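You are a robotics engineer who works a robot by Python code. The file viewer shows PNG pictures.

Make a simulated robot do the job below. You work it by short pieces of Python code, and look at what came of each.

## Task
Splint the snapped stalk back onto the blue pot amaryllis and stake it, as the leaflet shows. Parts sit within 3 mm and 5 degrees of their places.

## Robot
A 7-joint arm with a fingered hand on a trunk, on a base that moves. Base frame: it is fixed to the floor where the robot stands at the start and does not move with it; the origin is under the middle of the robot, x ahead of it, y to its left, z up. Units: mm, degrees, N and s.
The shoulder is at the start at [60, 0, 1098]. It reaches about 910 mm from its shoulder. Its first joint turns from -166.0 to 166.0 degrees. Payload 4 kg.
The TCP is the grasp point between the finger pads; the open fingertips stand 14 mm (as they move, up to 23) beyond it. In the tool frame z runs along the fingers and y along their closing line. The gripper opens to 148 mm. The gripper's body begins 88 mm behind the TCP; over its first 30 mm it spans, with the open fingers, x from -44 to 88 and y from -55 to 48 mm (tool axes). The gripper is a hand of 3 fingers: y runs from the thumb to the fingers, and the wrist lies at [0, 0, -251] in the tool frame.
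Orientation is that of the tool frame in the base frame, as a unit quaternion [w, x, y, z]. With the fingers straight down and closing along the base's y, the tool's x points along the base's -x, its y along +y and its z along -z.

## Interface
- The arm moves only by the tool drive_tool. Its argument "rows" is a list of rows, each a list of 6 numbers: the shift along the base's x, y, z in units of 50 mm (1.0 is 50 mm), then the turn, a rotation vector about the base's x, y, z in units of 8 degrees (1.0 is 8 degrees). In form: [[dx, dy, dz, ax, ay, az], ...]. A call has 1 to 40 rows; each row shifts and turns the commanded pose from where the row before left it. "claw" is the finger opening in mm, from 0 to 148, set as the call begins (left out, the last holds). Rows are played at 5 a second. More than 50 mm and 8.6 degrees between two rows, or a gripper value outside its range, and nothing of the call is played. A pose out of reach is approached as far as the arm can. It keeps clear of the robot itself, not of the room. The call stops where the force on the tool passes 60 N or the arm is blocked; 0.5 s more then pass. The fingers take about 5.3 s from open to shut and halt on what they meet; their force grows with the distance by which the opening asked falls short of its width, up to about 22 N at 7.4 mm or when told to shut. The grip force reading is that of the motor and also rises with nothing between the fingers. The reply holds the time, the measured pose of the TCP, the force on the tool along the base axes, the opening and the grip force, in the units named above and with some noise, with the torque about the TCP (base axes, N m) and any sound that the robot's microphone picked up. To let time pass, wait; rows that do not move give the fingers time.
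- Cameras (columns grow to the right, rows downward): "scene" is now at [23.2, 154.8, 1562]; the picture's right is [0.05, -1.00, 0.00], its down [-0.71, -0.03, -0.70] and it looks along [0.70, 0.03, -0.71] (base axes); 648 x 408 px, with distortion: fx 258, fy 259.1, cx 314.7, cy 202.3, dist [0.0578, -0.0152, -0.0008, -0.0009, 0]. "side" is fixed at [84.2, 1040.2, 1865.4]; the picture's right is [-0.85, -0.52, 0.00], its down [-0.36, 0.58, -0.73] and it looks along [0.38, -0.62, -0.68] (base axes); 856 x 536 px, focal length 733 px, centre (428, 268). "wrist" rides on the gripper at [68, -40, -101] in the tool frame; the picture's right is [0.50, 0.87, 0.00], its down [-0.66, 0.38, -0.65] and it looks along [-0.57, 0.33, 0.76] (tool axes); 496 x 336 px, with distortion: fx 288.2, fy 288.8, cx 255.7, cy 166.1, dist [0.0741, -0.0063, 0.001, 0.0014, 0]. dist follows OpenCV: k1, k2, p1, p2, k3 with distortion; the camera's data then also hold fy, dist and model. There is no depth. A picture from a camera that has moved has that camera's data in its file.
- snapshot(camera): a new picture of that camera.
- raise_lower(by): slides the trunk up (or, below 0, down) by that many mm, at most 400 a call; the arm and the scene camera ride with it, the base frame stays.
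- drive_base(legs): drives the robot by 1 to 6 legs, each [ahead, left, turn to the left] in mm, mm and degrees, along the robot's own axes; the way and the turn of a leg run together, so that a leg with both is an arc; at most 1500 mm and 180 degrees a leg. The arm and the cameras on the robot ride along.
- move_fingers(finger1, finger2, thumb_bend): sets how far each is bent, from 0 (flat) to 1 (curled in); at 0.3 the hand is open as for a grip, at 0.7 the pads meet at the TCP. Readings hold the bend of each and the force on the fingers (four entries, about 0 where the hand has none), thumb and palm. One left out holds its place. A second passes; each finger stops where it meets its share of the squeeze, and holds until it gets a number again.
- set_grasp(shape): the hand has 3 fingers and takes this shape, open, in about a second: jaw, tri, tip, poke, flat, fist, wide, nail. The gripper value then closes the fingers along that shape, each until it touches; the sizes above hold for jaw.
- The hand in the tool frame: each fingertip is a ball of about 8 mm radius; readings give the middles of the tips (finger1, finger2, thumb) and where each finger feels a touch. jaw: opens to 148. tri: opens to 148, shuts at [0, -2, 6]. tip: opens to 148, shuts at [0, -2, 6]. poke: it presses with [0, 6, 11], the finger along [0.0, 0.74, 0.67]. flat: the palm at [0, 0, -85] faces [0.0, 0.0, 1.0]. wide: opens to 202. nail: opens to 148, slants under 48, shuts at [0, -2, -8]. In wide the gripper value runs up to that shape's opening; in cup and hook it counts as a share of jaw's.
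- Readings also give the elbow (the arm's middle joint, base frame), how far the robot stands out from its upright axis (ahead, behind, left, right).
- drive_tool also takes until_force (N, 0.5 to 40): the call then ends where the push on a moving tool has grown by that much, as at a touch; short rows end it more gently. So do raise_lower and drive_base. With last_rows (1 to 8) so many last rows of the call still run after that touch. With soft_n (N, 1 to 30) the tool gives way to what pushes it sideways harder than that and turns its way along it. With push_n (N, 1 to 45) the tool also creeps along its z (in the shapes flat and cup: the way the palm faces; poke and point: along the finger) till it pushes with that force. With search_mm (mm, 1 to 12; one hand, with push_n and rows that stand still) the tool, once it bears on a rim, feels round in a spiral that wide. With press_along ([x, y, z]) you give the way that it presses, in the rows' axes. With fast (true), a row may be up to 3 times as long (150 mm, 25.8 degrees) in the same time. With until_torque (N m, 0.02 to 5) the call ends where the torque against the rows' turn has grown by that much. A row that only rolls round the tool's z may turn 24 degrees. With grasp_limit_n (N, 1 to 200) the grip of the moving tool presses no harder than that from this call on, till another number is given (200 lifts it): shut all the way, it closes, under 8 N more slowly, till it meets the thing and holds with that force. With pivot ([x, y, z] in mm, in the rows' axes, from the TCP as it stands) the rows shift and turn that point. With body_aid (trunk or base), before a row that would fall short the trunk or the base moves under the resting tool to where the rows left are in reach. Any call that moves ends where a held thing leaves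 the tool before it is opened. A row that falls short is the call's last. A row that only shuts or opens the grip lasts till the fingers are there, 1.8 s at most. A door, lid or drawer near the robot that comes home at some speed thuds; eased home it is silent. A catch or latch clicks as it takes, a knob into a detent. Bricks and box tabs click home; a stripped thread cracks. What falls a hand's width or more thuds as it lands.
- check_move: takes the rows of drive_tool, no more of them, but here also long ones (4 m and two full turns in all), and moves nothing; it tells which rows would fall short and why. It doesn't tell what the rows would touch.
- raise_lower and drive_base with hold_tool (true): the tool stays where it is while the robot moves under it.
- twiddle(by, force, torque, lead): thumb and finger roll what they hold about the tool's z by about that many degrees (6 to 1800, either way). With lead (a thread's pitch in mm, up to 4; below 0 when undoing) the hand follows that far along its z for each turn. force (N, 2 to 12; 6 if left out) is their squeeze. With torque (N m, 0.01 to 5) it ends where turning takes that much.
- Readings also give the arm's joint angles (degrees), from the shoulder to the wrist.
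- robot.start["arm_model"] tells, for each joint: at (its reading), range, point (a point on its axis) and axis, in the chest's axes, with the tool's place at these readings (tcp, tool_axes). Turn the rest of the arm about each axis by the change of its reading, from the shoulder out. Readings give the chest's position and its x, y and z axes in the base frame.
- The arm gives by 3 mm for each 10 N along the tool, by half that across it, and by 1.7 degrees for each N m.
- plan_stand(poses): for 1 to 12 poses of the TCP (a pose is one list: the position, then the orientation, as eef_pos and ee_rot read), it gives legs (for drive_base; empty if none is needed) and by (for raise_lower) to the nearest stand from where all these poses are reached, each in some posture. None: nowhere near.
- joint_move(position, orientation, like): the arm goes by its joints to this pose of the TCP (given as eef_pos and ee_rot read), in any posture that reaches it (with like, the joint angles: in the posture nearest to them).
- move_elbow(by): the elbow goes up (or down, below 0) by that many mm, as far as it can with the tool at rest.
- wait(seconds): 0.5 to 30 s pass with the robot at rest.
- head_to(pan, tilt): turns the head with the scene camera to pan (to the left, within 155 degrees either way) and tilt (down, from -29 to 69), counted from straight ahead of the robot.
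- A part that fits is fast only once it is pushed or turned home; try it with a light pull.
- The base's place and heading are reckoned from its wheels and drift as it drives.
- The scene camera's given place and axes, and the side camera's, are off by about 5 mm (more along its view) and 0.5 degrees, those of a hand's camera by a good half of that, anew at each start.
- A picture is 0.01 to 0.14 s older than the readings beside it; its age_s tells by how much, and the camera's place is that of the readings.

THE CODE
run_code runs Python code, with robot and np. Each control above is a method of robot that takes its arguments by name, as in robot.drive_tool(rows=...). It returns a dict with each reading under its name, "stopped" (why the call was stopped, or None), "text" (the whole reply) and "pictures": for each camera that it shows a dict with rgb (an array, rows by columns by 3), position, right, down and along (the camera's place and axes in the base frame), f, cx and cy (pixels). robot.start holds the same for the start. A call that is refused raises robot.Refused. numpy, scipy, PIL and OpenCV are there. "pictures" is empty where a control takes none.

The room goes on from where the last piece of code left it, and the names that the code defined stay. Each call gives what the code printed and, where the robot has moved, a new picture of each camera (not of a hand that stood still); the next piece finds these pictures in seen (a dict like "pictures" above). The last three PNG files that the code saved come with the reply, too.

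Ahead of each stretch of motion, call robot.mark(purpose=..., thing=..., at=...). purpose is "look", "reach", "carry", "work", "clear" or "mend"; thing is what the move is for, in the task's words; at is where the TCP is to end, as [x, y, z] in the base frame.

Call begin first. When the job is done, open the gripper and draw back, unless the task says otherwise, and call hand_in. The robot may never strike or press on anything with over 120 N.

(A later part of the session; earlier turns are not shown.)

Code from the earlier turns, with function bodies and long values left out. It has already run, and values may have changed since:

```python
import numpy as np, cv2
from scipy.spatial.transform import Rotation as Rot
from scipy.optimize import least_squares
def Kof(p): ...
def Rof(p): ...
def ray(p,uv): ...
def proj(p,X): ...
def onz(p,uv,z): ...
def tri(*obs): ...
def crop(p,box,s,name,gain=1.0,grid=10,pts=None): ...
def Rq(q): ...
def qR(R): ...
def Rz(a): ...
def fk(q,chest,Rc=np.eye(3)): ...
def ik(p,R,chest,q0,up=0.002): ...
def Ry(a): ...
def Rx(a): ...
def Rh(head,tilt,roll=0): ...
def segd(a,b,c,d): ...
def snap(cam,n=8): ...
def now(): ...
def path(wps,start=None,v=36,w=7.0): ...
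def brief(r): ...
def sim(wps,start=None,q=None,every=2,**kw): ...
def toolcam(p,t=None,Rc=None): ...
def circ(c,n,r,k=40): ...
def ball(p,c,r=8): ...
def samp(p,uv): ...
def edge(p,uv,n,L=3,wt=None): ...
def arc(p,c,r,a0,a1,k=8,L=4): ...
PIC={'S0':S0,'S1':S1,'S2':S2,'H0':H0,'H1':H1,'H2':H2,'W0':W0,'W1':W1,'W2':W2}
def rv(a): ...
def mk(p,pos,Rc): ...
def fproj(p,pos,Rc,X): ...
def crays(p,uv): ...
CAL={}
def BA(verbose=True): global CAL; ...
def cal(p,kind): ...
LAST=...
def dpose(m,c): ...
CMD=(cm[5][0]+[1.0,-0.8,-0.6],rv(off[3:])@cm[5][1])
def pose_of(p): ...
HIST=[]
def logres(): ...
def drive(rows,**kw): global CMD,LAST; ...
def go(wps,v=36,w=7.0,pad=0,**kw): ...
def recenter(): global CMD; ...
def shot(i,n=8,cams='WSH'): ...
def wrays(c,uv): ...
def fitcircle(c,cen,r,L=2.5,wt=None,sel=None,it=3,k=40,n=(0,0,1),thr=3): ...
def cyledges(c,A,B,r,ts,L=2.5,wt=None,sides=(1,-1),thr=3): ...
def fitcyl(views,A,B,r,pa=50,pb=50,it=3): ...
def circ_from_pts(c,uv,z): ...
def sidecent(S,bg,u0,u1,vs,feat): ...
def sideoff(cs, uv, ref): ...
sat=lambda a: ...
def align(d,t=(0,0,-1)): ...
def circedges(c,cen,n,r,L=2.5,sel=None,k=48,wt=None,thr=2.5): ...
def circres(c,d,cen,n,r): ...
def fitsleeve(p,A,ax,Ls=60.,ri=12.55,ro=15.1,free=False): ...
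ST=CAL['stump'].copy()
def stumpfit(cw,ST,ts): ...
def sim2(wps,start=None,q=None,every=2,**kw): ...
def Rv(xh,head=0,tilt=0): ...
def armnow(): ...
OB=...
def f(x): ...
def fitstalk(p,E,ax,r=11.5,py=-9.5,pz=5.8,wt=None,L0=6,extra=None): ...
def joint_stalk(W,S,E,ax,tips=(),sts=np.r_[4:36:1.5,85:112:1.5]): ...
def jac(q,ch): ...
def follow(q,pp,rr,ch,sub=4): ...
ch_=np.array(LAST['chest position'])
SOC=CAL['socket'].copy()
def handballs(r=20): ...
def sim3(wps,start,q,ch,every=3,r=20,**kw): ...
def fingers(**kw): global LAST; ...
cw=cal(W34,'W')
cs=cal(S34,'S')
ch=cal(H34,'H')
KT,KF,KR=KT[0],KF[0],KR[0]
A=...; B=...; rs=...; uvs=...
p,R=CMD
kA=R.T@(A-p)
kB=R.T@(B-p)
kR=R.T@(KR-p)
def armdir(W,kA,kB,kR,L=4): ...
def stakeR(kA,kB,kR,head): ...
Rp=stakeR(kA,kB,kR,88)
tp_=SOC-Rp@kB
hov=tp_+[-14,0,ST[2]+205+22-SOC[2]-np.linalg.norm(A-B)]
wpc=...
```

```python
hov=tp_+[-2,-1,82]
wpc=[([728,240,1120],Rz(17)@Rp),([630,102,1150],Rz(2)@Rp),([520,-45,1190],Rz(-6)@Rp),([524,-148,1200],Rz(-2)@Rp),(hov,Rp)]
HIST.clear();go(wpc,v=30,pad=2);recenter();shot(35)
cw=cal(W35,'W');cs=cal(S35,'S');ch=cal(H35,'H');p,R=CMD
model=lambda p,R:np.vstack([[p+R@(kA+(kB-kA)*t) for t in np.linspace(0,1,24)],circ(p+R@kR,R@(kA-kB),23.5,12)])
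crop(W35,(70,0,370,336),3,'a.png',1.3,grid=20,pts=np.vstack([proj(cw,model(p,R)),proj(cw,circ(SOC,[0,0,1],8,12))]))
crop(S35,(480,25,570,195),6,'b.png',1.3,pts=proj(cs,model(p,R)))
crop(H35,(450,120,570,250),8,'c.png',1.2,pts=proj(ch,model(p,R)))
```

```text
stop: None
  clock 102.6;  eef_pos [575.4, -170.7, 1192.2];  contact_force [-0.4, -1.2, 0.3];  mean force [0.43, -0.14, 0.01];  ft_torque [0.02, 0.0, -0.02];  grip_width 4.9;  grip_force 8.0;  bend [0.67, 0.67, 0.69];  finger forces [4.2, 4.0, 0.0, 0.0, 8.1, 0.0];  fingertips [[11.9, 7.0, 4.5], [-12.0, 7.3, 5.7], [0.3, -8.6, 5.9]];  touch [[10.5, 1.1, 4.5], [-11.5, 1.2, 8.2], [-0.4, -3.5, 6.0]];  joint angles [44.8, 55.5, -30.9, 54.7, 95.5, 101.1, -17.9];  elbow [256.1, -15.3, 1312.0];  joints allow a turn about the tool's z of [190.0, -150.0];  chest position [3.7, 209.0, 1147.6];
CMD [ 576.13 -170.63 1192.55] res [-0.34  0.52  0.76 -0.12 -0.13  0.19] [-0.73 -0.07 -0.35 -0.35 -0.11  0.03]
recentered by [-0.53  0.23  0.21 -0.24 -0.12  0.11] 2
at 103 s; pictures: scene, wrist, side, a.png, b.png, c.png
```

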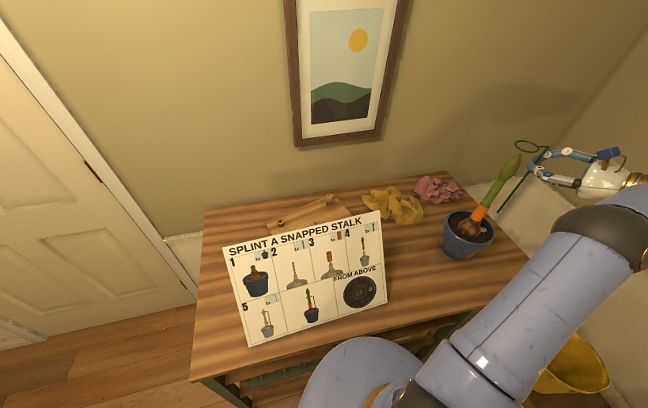

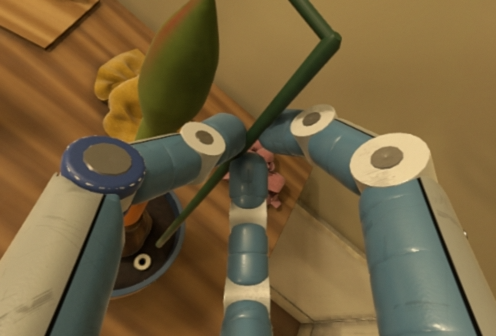

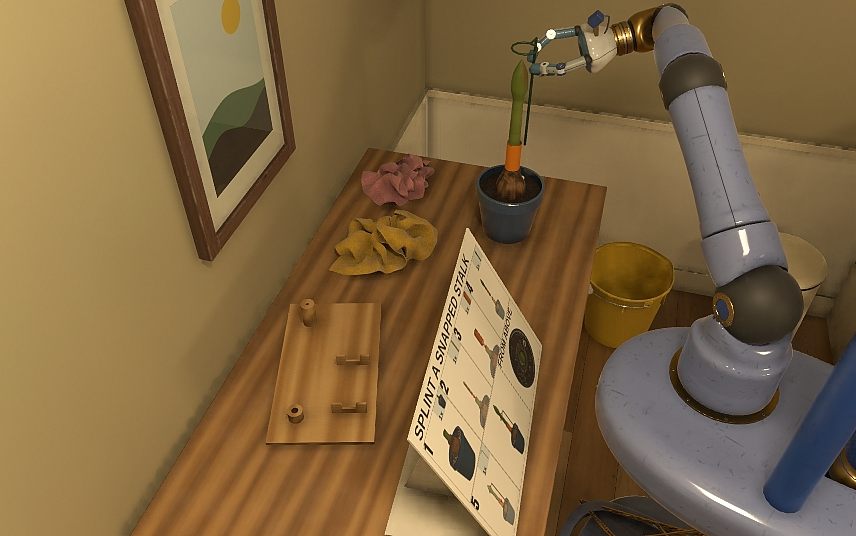

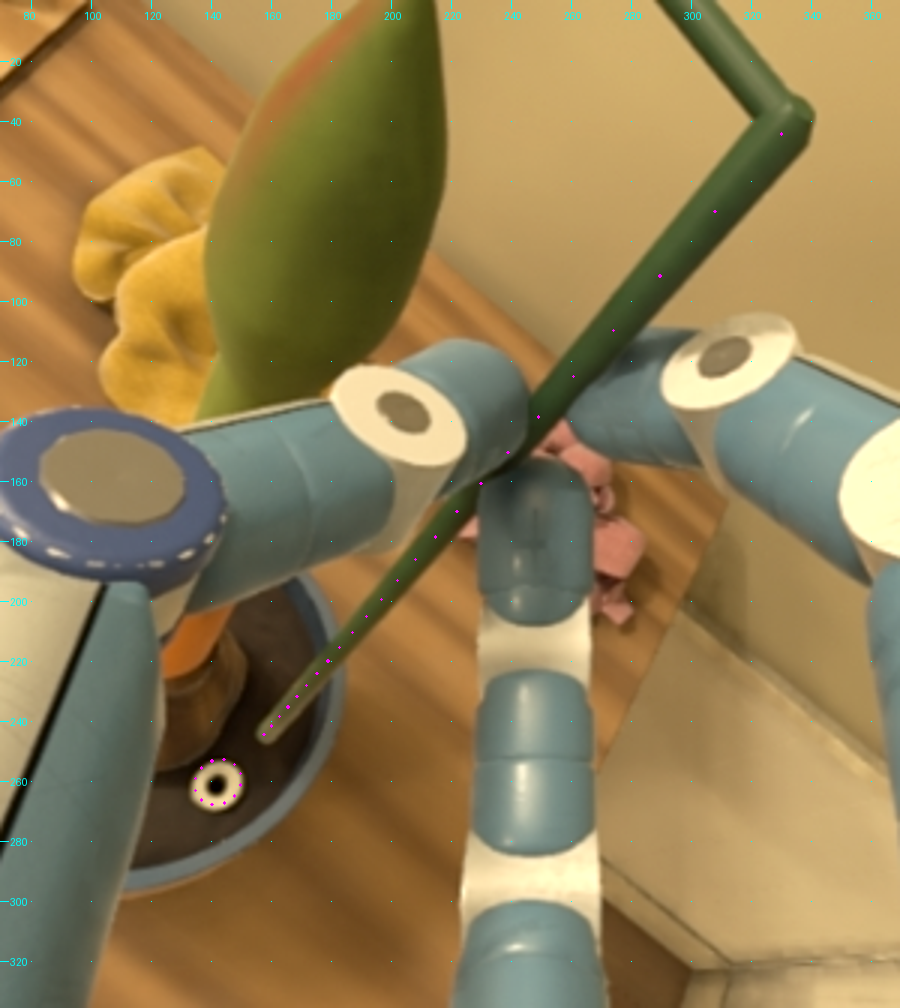

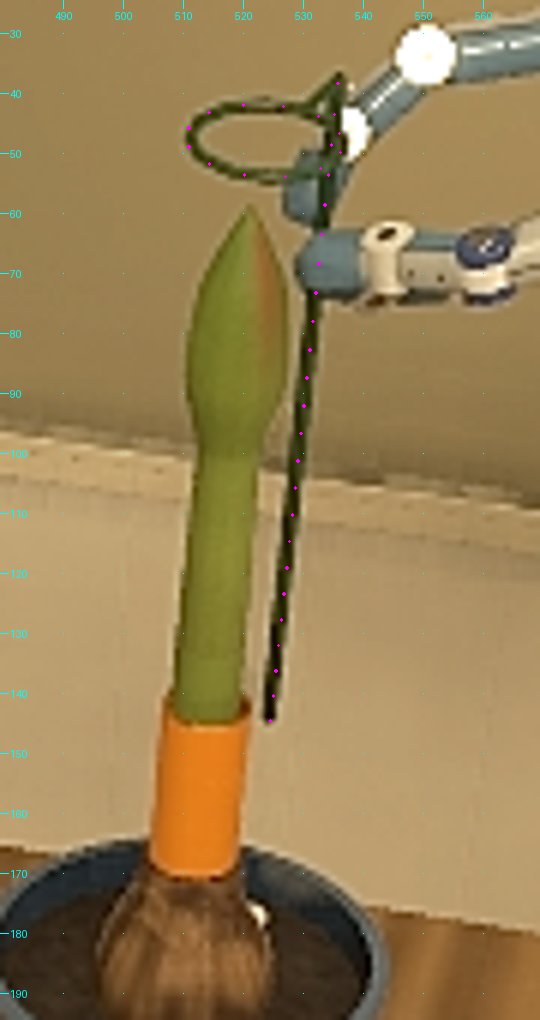

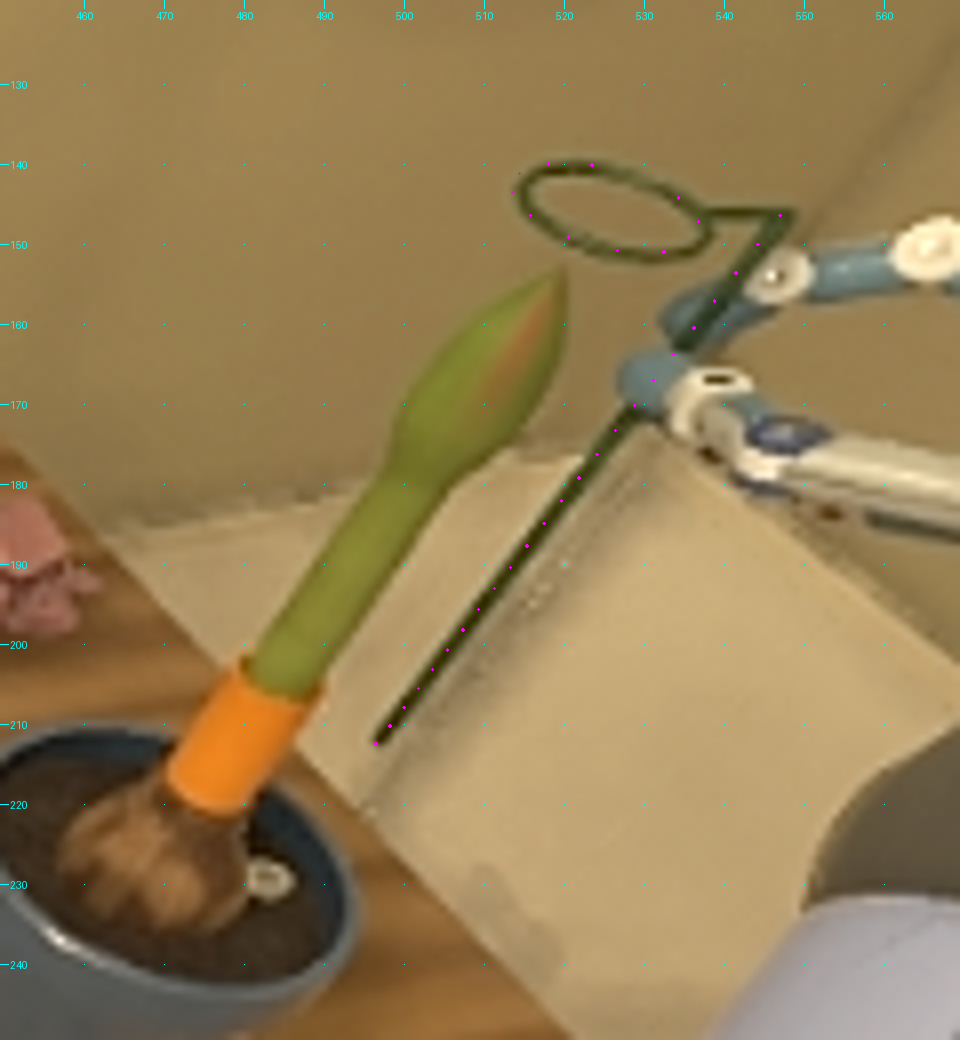

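```python
k35=fitcircle(cw,SOC,4.0,L=2);k35o=fitcircle(cw,k35[0],8.3,L=2);c25=cal(W25,'W');k25=fitcircle(c25,SOC,4.0,L=2.5,sel=lambda u:u[1]<333);print(k35[:3],k35o[:3],k25[:3])
PIC.update(W35=W35,W25=W25);OB+=[('socket','W35',tuple((k35[2]+k35o[2])/2),.3),('socket','W25',tuple(k25[2]),.6)]
BA(['socket','stump','eW35','wt']);SOC=CAL['socket'].copy()
cw=cal(W35,'W');cs=cal(S35,'S');ch=cal(H35,'H');p,R=CMD
A,B,rs,uvs=fitcyl([dict(c=cw,ts=np.r_[8:36:3.,80:225:4.],L=3),dict(c=cs,ts=np.arange(85,225,3.),L=1.6),dict(c=ch,ts=np.arange(90,220,6.),L=1.6)],p+R@kA,p+R@kB,2.6);print(A,B,rs)
KR=tri((cs,(523.7,48.1)),(ch,(526.3,146.0)));BT=tri((cs,(521.2,58)),(ch,(519.7,152.3)));print('ring',KR,'bud',BT)
kA=R.T@(A-p);kB=R.T@(B-p);print(kR,R.T@(KR[0]-p));kR=(kR+R.T@(KR[0]-p))/2;armdir(W35,kA,kB,kR)
head=np.degrees(np.arctan2(*(CAL['stump']-SOC)[[1,0]]));Rp=stakeR(kA,kB,kR,head);tp_=SOC-Rp@kB;print(head,tp_-p,np.degrees(Rot.from_matrix(Rp@R.T).as_rotvec()),'ring will be',tp_+Rp@kR)
if np.linalg.norm((tp_+Rp@kR-BT[0])[:2])<3:
    go([(tp_+[0,0,62],Rp),(tp_+[0,0,8],Rp)],v=13,pad=2)
    recenter();shot(36)
    cw=cal(W36,'W');cs=cal(S36,'S');ch=cal(H36,'H');p,R=CMD
    crop(W36,(125,205,195,275),14,'a.png',1.5,pts=np.vstack([proj(cw,model(p,R)),proj(cw,circ(SOC,[0,0,1],8.3,12))]))
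    crop(S36,(480,45,570,205),6,'b.png',1.3,pts=proj(cs,model(p,R)))
    crop(H36,(450,140,550,250),9,'c.png',1.4,pts=proj(ch,model(p,R)))
```

```text
(array([ 581.23, -165.77,  930.08]), np.float64(3.629882827924574), array([141.78, 261.32])) (array([ 581.47, -165.92,  930.08]), np.float64(8.41062432477054), array([142.06, 261.28])) (array([ 582.12, -163.71,  930.08]), np.float64(4.0332684348210295), array([184.39, 329.33]))
res trayD H1 [-0.62 -1.41]
res tabFL W3 [-0.96  1.13]
sil W0 1 [-0.3  -0.14 -0.34  2.37 -0.14 -0.06  0.49 -0.29]
sil S1 0 [ 0.42  0.29 -0.32 -0.95 -0.51  0.45]
sil S2 0 [ 0.77  0.15  1.17  0.8   0.09 -0.58]
sil S2 2 [-0.35  0.17 -0.81 -0.38  0.24 -0.05]
sil W3 1 [-1.2  -0.87 -0.57 -0.49  0.04  0.79  1.09  1.12]
sil S3 1 [-1.41 -0.16  0.28  0.8   1.94 -1.28]
sil S3 0 [-1.47  0.38  2.89  0.33  0.44 -0.27]
sil S3 2 [ 2.82 -0.13 -0.16 -0.54 -0.22 -0.85]
wt [-1.31  4.78  7.4 ] +- [0.29 0.22 0.61]
eW35 [ 0.28  0.3   0.08  0.03 -0.03  0.  ] +- [0.46 0.48 0.5  0.08 0.08 0.08]
socket [ 582.46 -165.    929.27] +- [0.69 0.45 1.44]
stump [ 584.03 -118.07 1018.93] +- [0.71 0.33 1.11]
[ 579.75 -165.26 1246.21] [ 581.01 -166.61 1012.28] [2.69 2.54 1.88]
ring (array([ 583.36, -122.08, 1244.16]), [array([-0., -0.]), array([-0.,  0.])]) bud (array([ 584.84, -118.39, 1225.55]), [array([0. , 0.2]), array([ 0.1, -0.1])])
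[ 62.38 -41.47  19.02] [ 58.5  -35.64  18.61]
arm: turn 1.8632901392998347 height 0.8347251739087179 r 1.9309955929750762 20
88.08208577912036 [  2.53   0.47 -83.01] [0.33 0.31 1.25] ring will be [ 584.   -119.   1163.26]
stop: None
  clock 104.7;  eef_pos [578.7, -169.6, 1117.0];  contact_force [-0.7, -0.4, -0.4];  mean force [0.21, 0.05, -0.33];  ft_torque [-0.01, -0.02, -0.01];  grip_width 4.9;  grip_force 8.4;  bend [0.67, 0.67, 0.69];  finger forces [4.1, 4.0, 0.1, 0.0, 8.1, 0.1];  fingertips [[11.9, 7.0, 4.5], [-12.0, 7.3, 5.7], [0.3, -8.6, 5.9]];  touch [[11.1, 1.3, 3.9], [-11.4, 1.1, 8.3], [-0.4, -3.9, 6.5]];  joint angles [45.1, 61.4, -28.7, 56.7, 94.7, 99.6, -25.3];  elbow [271.3, -23.9, 1281.0];  joints allow a turn about the tool's z of [190.0, -150.0];  chest position [3.8, 208.8, 1147.6];
CMD [ 578.12 -169.94 1117.75] res [-0.03  0.   -1.46  0.25  0.19 -0.21] [ 0.58  0.34 -0.75  0.1   0.11 -0.19]
recentered by [ 0.14  0.09 -0.55  0.09  0.08 -0.1 ] 4
at 105 s; pictures: scene, wrist, side, a.png, b.png, c.png
```

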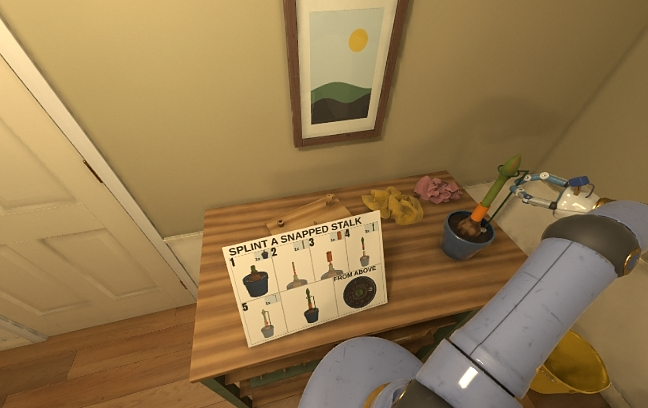

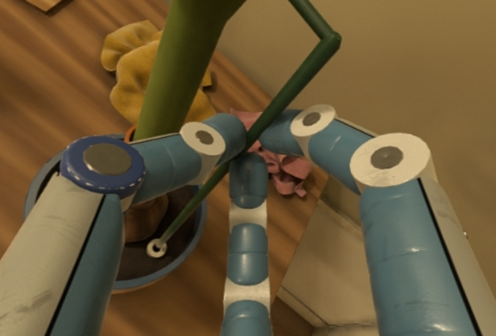

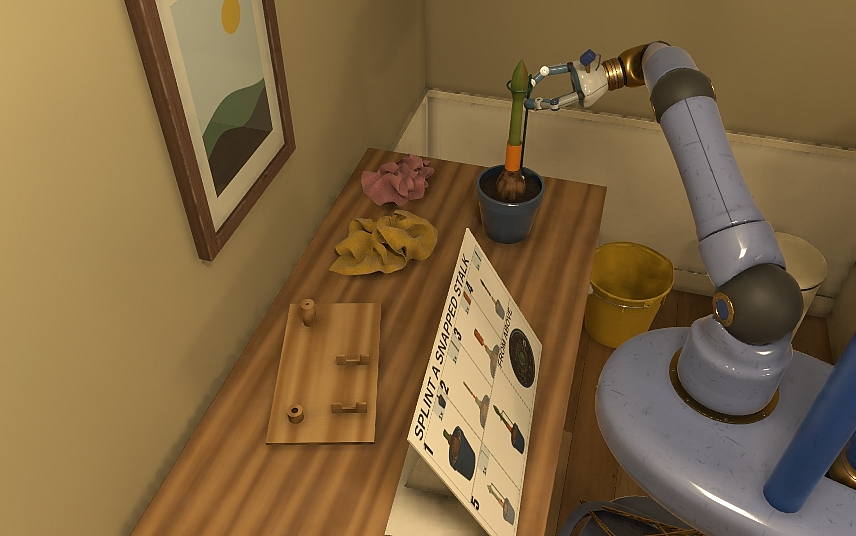

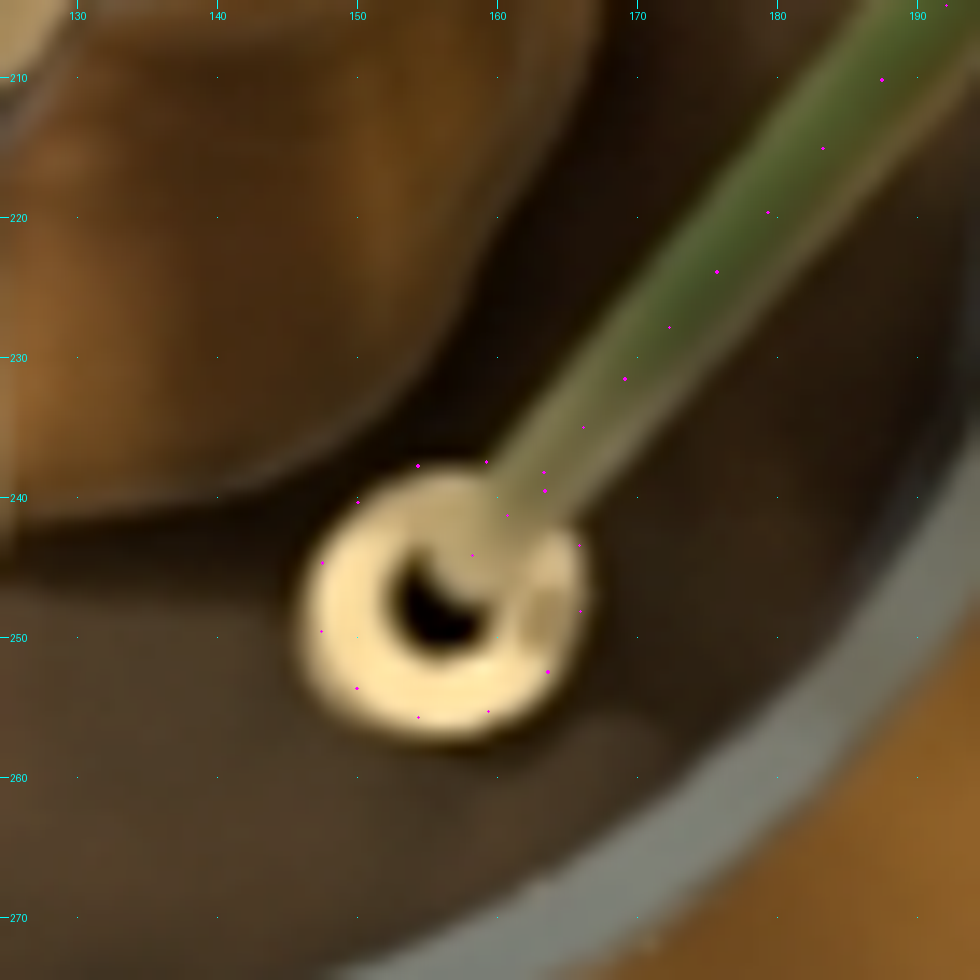

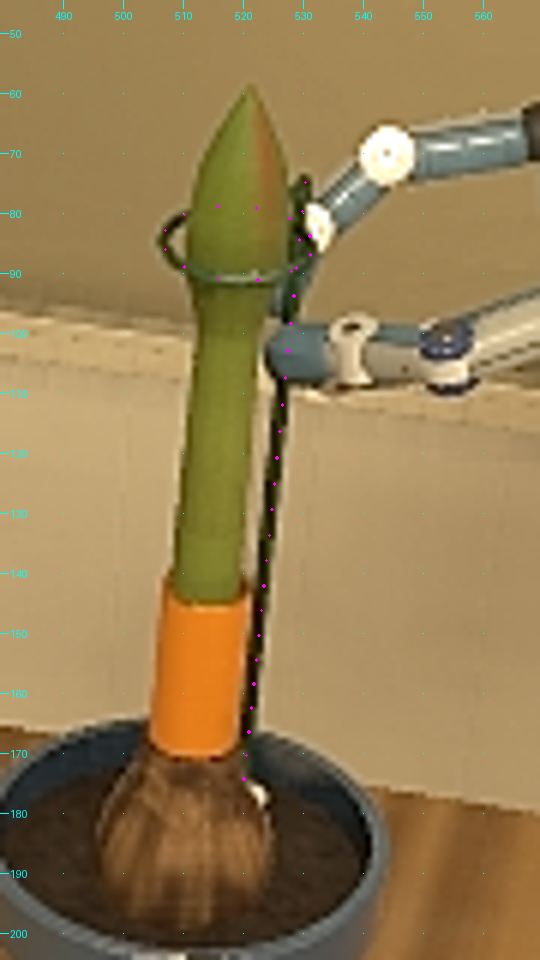

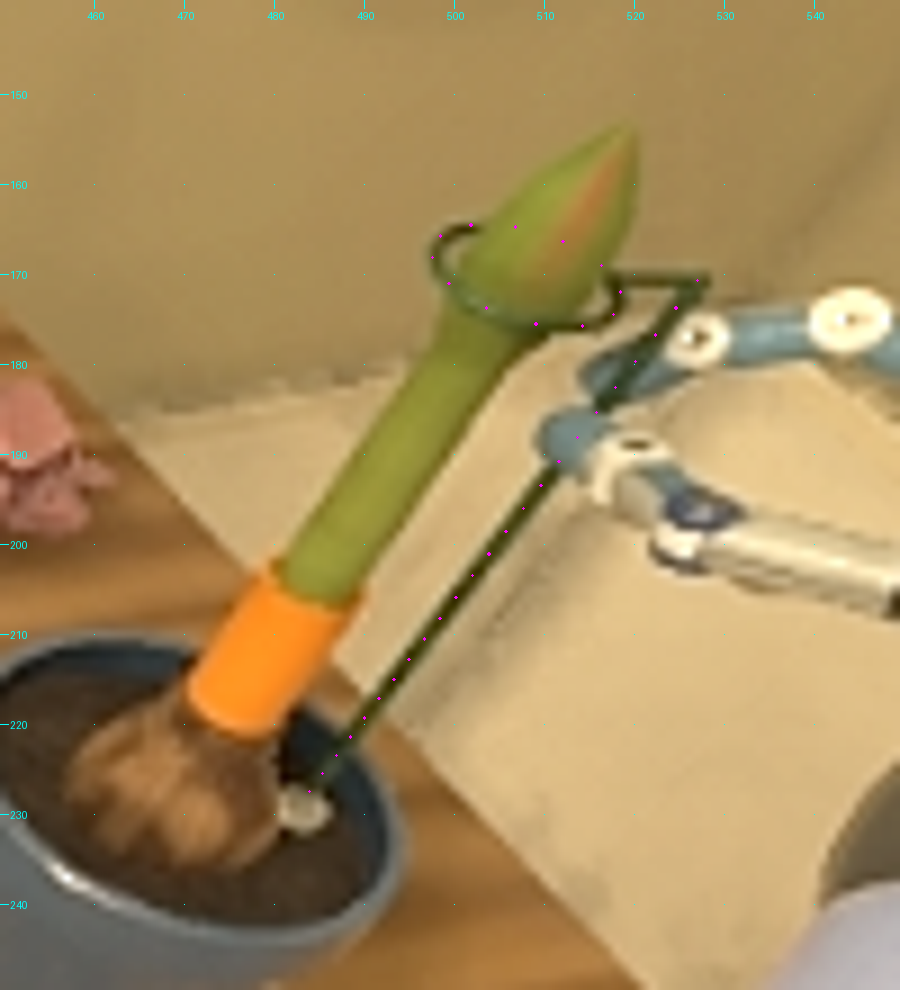

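```python
so=fitcircle(cw,SOC,8.3,L=2,sel=lambda u:np.linalg.norm(u-[162,240])>6);ft=onz(cw,(157.9,244.2),(p+R@kB)[2]);e=(so[0]-ft)*.7;print(so[:3],ft,e)
robot.mark(purpose='work',thing='ring stake into the socket',at=(CMD[0]+[e[0],e[1],-58]).tolist())
z0=CMD[0].copy()
rows=[[e[0]/50,e[1]/50,-2/50,0,0,0]]+[[0,0,-2/50,0,0,0]]*5+[[0,0,-4/50,0,0,0]]*3
drive(rows,until_force=2.5)
print(CMD[0]-z0);shot(37);p,R=CMD
cw=cal(W37,'W');cs=cal(S37,'S');ch=cal(H37,'H')
crop(W37,(110,0,360,280),4,'a.png',1.5,pts=np.vstack([proj(cw,model(p,R))]))
crop(H37,(450,140,550,250),9,'c.png',1.4,pts=proj(ch,model(p,R)))
```

```text
(array([ 581.86, -165.55,  929.27]), np.float64(8.367506102530477), array([156.64, 247.36])) [ 582.12 -164.46  936.72] [-0.19 -0.76 -5.21]
stop: None
  clock 106.9;  eef_pos [579.3, -170.9, 1094.3];  contact_force [0.7, -0.4, 0.0];  ft_torque [-0.01, 0.03, -0.01];  grip_width 4.9;  grip_force 8.5;  bend [0.67, 0.67, 0.69];  finger forces [4.2, 4.0, 0.1, 0.0, 8.2, 0.1];  fingertips [[11.9, 7.0, 4.5], [-12.0, 7.3, 5.7], [0.3, -8.6, 5.9]];  touch [[10.3, 1.0, 4.5], [-10.5, 0.4, 8.1], [0.2, -4.1, 6.5]];  joint angles [44.7, 63.8, -29.8, 56.8, 96.1, 99.7, -27.4];  elbow [275.0, -27.4, 1269.9];  joints allow a turn about the tool's z of [200.0, -140.0];  chest position [3.9, 208.8, 1147.1];
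CMD [ 578.07 -170.62 1093.2 ] res [ 0.27  0.31 -0.99  0.08  0.02 -0.06] [ 1.23 -0.28  1.1   0.02 -0.06 -0.26]
[ -0.19  -0.76 -24.  ]
at 107 s; pictures: scene, wrist, side, a.png, c.png
```

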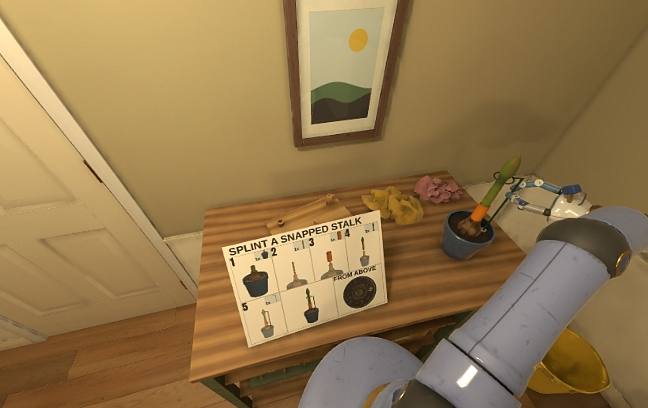

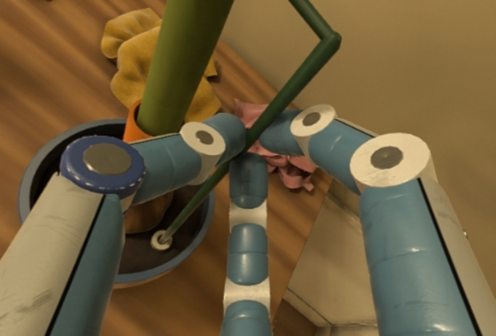

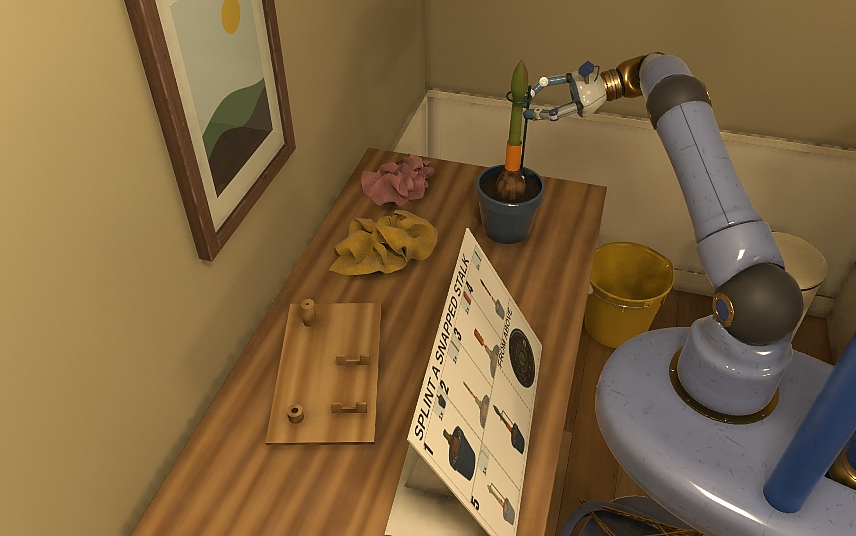

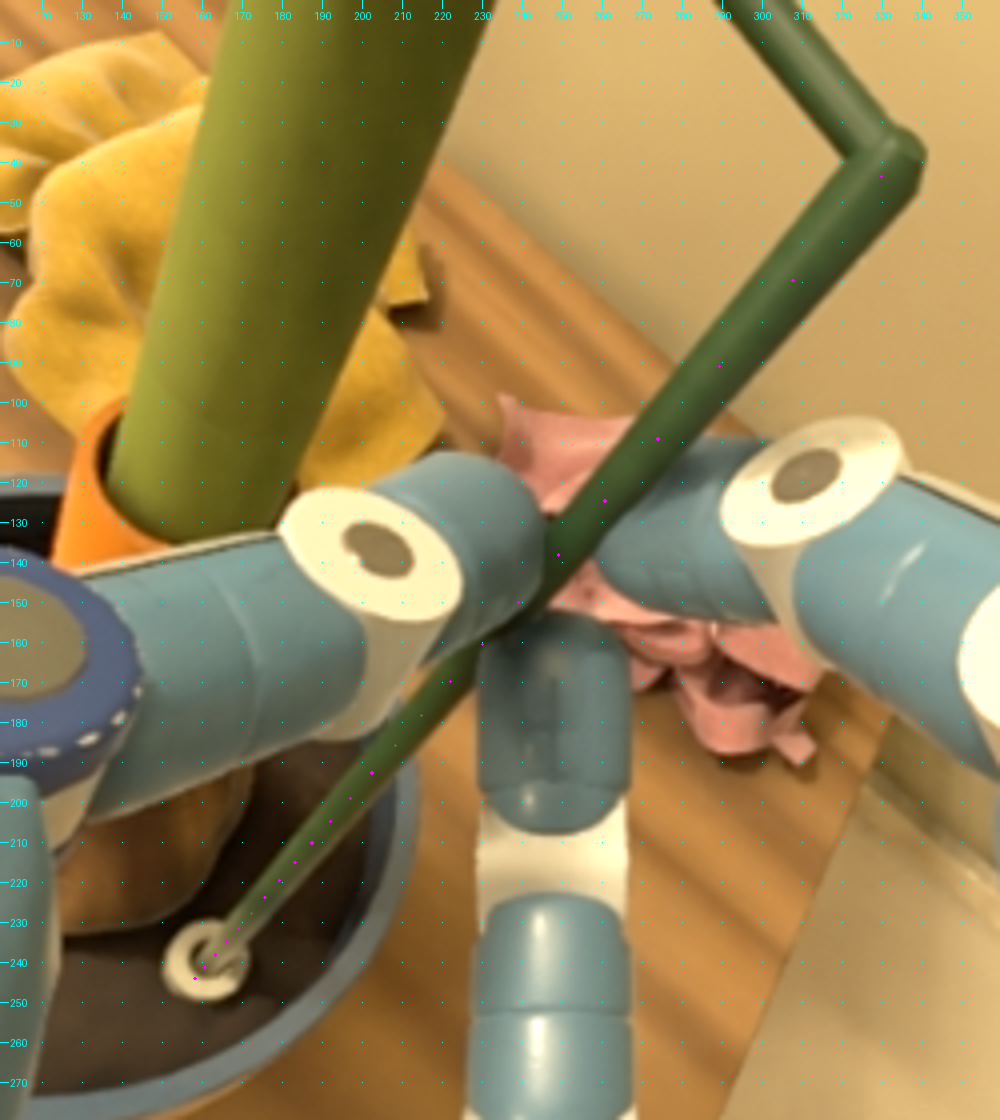

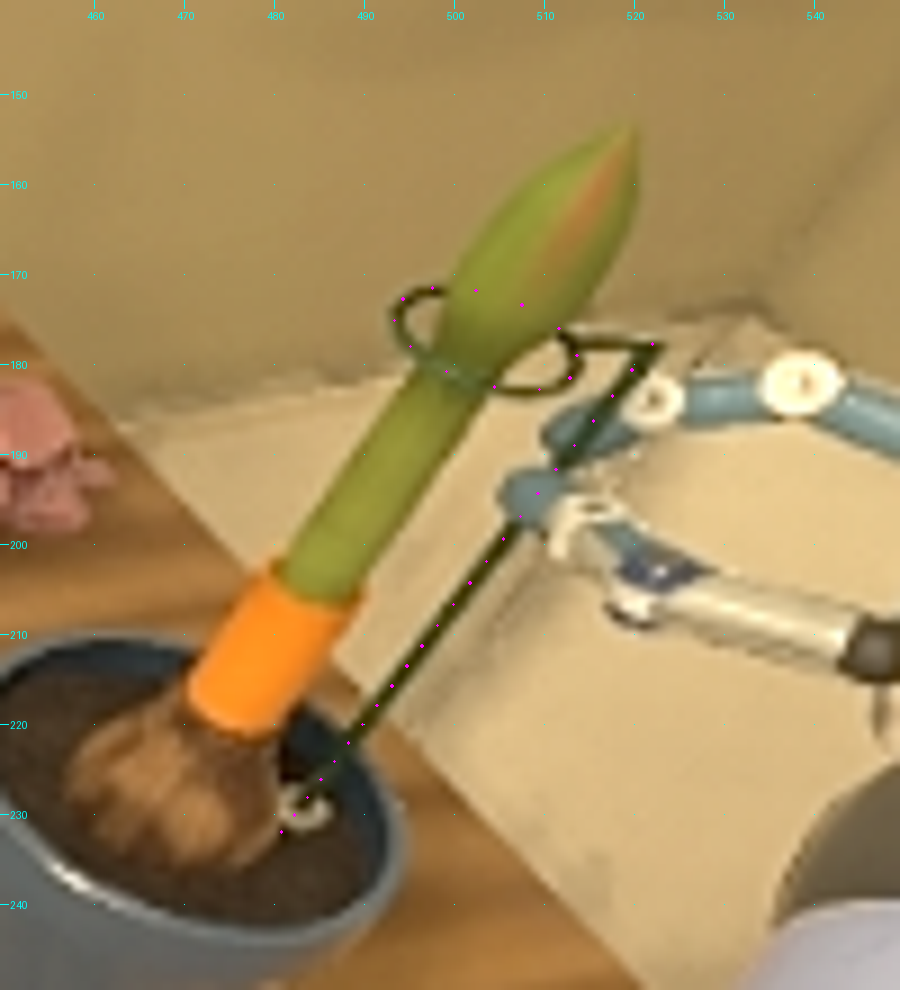

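```python
def ringcheck(W,kA,kB,kR,ts=np.arange(35,100,2.)):
    p,R=W['pose'];c=cal(W,'W');A=p+R@kA;B=p+R@kB;up=(A-B)/np.linalg.norm(A-B)
    u=armdir(W,kA,kB,kR);d=wrays(c,u)
    def f(x):
        n=np.array([np.cos(x[0]),np.sin(x[0]),0]);n-=up*(n@up);m=np.cross(d,n);m/=np.linalg.norm(m,axis=1)[:,None];return np.abs(m@(A+x[1]*up-c['position']))-x[2]
    x=least_squares(f,[np.radians(88),1,2]).x
    a,b,r_,_=fitcyl([dict(c=c,ts=ts,L=4,wt=None)],ST,ST+[0,0,120],11.55,pa=.7,pb=.7)
    print('arm heading',np.degrees(x[0]),'to stalk',np.degrees(np.arctan2(*(b-A)[[1,0]])),'dist',np.linalg.norm((b-A)[:2]),'stalk',a,b,r_,'top',A)
ringcheck(W37,kA,kB,kR)
def ringfit(views,cen):
    # dark centre line of the ring where it stands clear of the stalk
    pts=[]
    for c,ok in views:
        X=circ(cen,[0,0,1],23.2,60);a=proj(c,X);t=np.roll(a,-1,0)-np.roll(a,1,0);n=np.c_[t[:,1],-t[:,0]];n/=np.linalg.norm(n,axis=1)[:,None];o=[]
        for u,m in zip(a,n):
            if not ok(u):continue
            s=np.arange(-2.4,2.41,.2);g=samp(c,u+s[:,None]*m).sum(1);w=np.clip(min(g[0],g[-1])-g,0,None)
            if w.max()>60:o.append(u+m*(w*s).sum()/w.sum())
        pts.append(np.array(o))
    def f(x):
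        return np.concatenate([np.linalg.norm(q[:,None]-proj(c,circ(x[:3],[0,0,1],x[3],1500))[None],axis=2).min(1) for (c,ok),q in zip(views,pts)]+[[(x[2]-cen[2])*1.0]])
    s=least_squares(f,np.r_[cen,23.2],diff_step=1e-4,loss='soft_l1',f_scale=.3);return s.x,[len(q) for q in pts]
def offaxis(c,rr):
    def ok(u):
        d=wrays(c,[u])[0];m=np.cross(d,[0,0,1]);return abs(m@(ST-c['position']))/np.linalg.norm(m)>rr
    return ok
print(ringfit([(cs,lambda u:offaxis(cs,16)(u) and u[0]<515),(ch,offaxis(ch,16))],p+R@kR),p+R@kR)
```

```text
arm: turn 1.587730637400088 height 0.8113885764409967 r 1.9364712648788092 20
arm heading 89.56976678241801 to stalk 86.09513206216972 dist 49.93259924049921 stalk [ 578.23 -123.11 1019.49] [ 585.89 -115.95 1139.49] [11.04] top [ 582.49 -165.77 1146.66]
(array([ 583.37, -119.82, 1146.7 ,   23.01]), [15, 31]) [ 584.11 -119.77 1146.78]
at 107 s; pictures: none, as the robot has not moved
```

```python
rows=[[0,0.2/50,-4/50,0,0,-0.5/8]]*2+[[0,0,-4/50,0,0,0]]*5+[[0,0,-2.5/50,0,0,0]]*14
drive(rows,until_force=3)
print(CMD[0]-z0,'foot',CMD[0]+CMD[1]@kB);shot(38);p,R=CMD
cw=cal(W38,'W');cs=cal(S38,'S');ch=cal(H38,'H')
crop(W38,(110,0,360,280),4,'a.png',1.5,pts=np.vstack([proj(cw,model(p,R))]))
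crop(S38,(480,45,570,205),6,'b.png',1.3,pts=proj(cs,model(p,R)))
crop(H38,(450,140,550,250),9,'c.png',1.4,pts=proj(ch,model(p,R)))
```

```text
stop: stopped in row 11: the force on the tool changed by as much as was asked; the commanded pose now lies on the row's line, as far along as the tool got
  clock 109.6;  eef_pos [578.2, -169.7, 1060.8];  contact_force [-0.5, 0.3, 1.4];  ft_torque [0.0, -0.02, -0.02];  grip_width 5.3;  grip_force 7.8;  bend [0.67, 0.67, 0.69];  finger forces [4.2, 4.1, 0.1, 0.0, 8.3, 0.1];  fingertips [[12.3, 7.5, 5.7], [-11.5, 6.5, 5.7], [0.3, -8.6, 5.9]];  touch [[11.9, 1.2, 3.6], [-11.2, 0.5, 7.3], [0.0, -3.9, 6.2]];  joint angles [44.8, 65.9, -28.8, 58.5, 96.3, 98.1, -30.8];  elbow [277.3, -29.1, 1254.5];  joints allow a turn about the tool's z of [200.0, -140.0];  chest position [3.7, 208.9, 1147.1];  stopped in row 11 the force on the tool changed by as much as was asked; the commanded pose now lies on the row's line, as far along as the tool got;
planned [ 578.07 -170.22 1030.2 ]
CMD [ 579.13 -169.45 1061.  ] res [ 0.93  0.25  0.2   0.05  0.04 -0.  ] [-0.93 -0.25 -0.2  -0.05 -0.04  0.  ]
[  0.87   0.41 -56.19] foot [ 583.15 -163.95  880.53]
at 110 s; pictures: scene, wrist, side, a.png, b.png, c.png
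```

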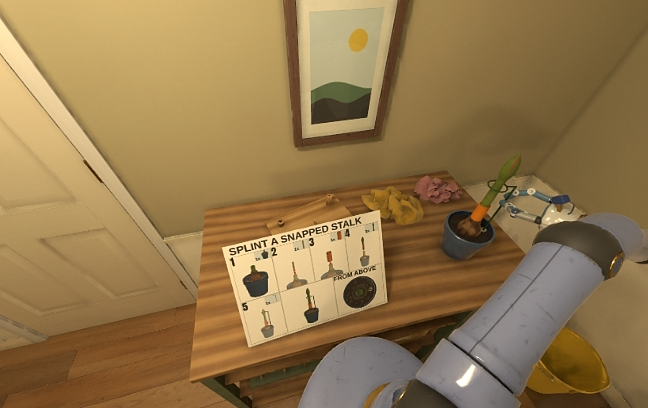

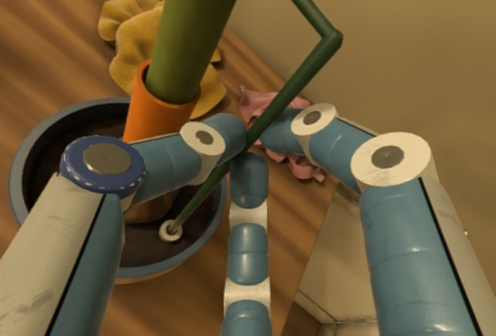

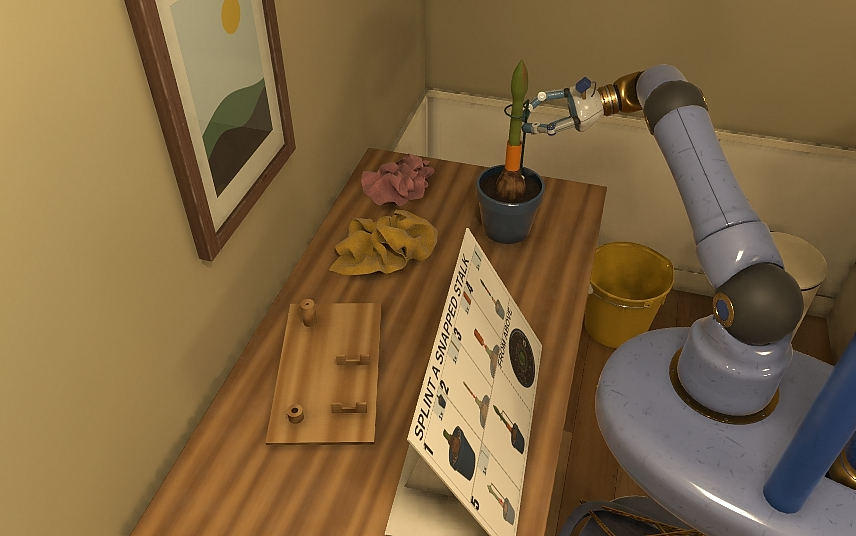

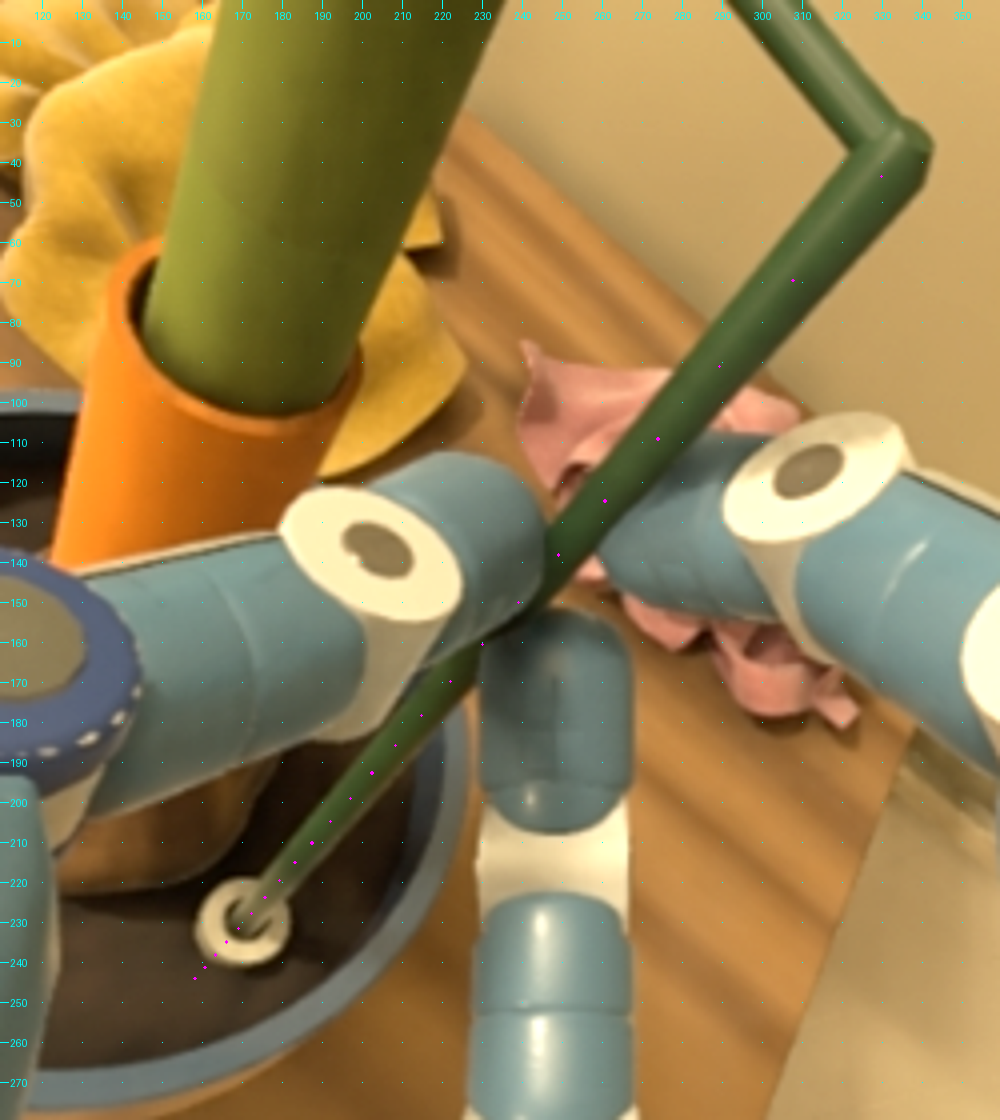

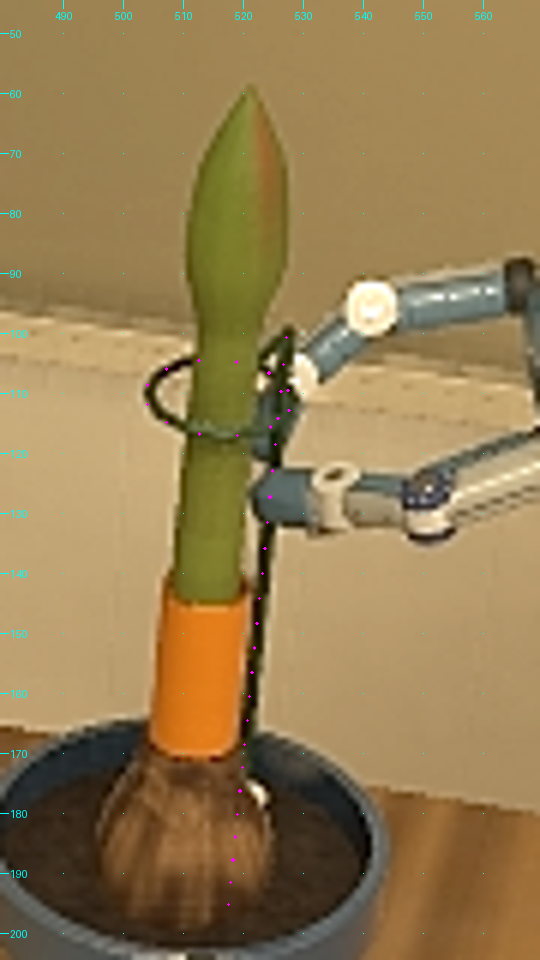

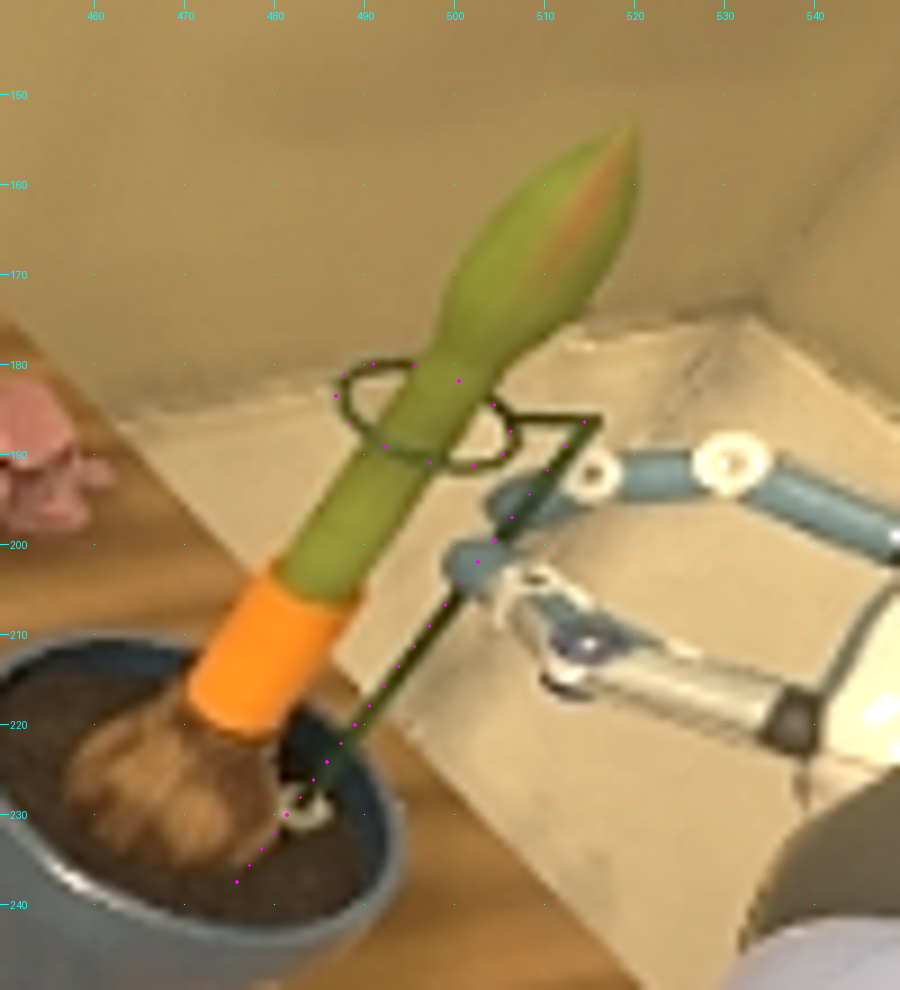

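```python
rf=lambda cs,ch,c0:ringfit([(cs,lambda u:offaxis(cs,15)(u) and u[0]<512),(ch,offaxis(ch,15))],c0)
c0=p+R@kR;print(rf(cs,ch,c0));armdir(W38,kA+[.5,0,0],kB,kR)
robot.mark(purpose='clear',thing='ring stake',at=[480,-240,1100])
fingers(finger1=0.645,finger2=0.645,thumb_bend=0.645)
shot(39);p,R=CMD
cw=cal(W39,'W');cs=cal(S39,'S');ch=cal(H39,'H');print(rf(cs,ch,c0))
A,B,rs,uvs=fitcyl([dict(c=cw,ts=np.r_[8:175:4.],L=6),dict(c=cs,ts=np.arange(85,160,3.),L=1.6),dict(c=ch,ts=np.arange(90,140,4.),L=1.6)],p+R@kA+[0,2,0],p+R@kB,2.6);print(A,B,rs)
crop(W39,(110,0,360,280),4,'a.png',1.5,pts=np.vstack([proj(cw,model(p,R)),uvs[0]]))
crop(S39,(480,45,570,205),6,'b.png',1.3,pts=proj(cs,model(p,R)))
crop(H39,(450,140,550,250),9,'c.png',1.4,pts=proj(ch,model(p,R)))
```

```text
(array([ 585.28, -120.16, 1114.77,   23.16]), [18, 32])
Traceback (most recent call last):
  File "code68", line 3, in <module>
    c0=p+R@kR;print(rf(cs,ch,c0));armdir(W38,kA+[.5,0,0],kB,kR)
                                  ~~~~~~^^^^^^^^^^^^^^^^^^^^^^^
  File "code62", line 10, in armdir
    a=kA+x[1]*up;n=e*np.cos(x[0])+e2*np.sin(x[0]);u=cyledges(c,a,a+n,2.1,np.arange(5,22,1.),L);u=u[u[:,1]>2.5];d=wrays(c,u)
                                                                                                                 ~~~~~^^^^^
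  File "code22", line 2, in wrays
    def wrays(c,uv): return crays(c,uv)@Rof(c)
                            ~~~~~^^^^^^
  File "code13", line 36, in crays
    x=cv2.undistortPoints(np.array(uv,float).reshape(-1,1,2),Kof(p),np.array(p.get('dist',np.zeros(5)),float))[:,0];d=np.c_[x,np.ones(len(x))];return d/np.linalg.norm(d,axis=1)[:,None]
      ~~~~~~~~~~~~~~~~~~~^^^^^^^^^^^^^^^^^^^^^^^^^^^^^^^^^^^^^^^^^^^^^^^^^^^^^^^^^^^^^^^^^^^^^^^^^^^^^^^^^^^^^
cv2.error: OpenCV(4.12.0) /io/opencv/modules/calib3d/src/undistort.dispatch.cpp:347: error: (-215:Assertion failed) CV_IS_MAT(_src) && CV_IS_MAT(_dst) && (_src->rows == 1 || _src->cols == 1) && (_dst->rows == 1 || _dst->cols == 1) && _src->cols + _src->rows - 1 == _dst->rows + _dst->cols - 1 && (CV_MAT_TYPE(_src->type) == CV_32FC2 || CV_MAT_TYPE(_src->type) == CV_64FC2) && (CV_MAT_TYPE(_dst->type) == CV_32FC2 || CV_MAT_TYPE(_dst->type) == CV_64FC2) in function 'cvUndistortPointsInternal'
at 110 s; pictures: none, as the robot has not moved
```

```python
robot.mark(purpose='clear',thing='ring stake',at=[480,-240,1100])
fingers(finger1=0.645,finger2=0.645,thumb_bend=0.645)
shot(39);p,R=CMD
cw=cal(W39,'W');cs=cal(S39,'S');ch=cal(H39,'H')
crop(W39,(110,0,360,280),4,'a.png',1.5,pts=np.vstack([proj(cw,model(p,R))]))
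crop(S39,(480,45,570,205),6,'b.png',1.3,pts=proj(cs,model(p,R)))
crop(H39,(450,140,550,250),9,'c.png',1.4,pts=proj(ch,model(p,R)))
print(rf(cs,ch,c0))
```

```text
stop: None
  clock 110.5;  eef_pos [577.5, -170.6, 1061.1];  contact_force [-0.8, -1.0, -0.6];  mean force [0.21, 0.1, 0.51];  ft_torque [-0.04, 0.0, -0.06];  grip_width 17.6;  grip_force 0.1;  bend [0.64, 0.64, 0.64];  finger forces [0.0, 0.1, 0.0, 0.0, 0.0, 0.0];  fingertips [[17.4, 9.3, 5.0], [-17.2, 10.2, 6.5], [0.4, -18.6, 5.7]];  joint angles [44.8, 65.8, -28.8, 58.7, 96.2, 98.1, -30.9];  elbow [278.8, -28.7, 1256.1];  chest position [3.8, 208.9, 1147.1];
CMD [ 579.13 -169.45 1061.  ] res [-1.76 -1.33 -0.31 -0.05  0.04 -0.01] [-1.63 -1.15  0.1  -0.05 -0.04  0.  ]
(array([ 584.84, -111.41, 1114.54,   22.97]), [11, 13])
at 111 s; pictures: scene, wrist, side, a.png, b.png, c.png
```

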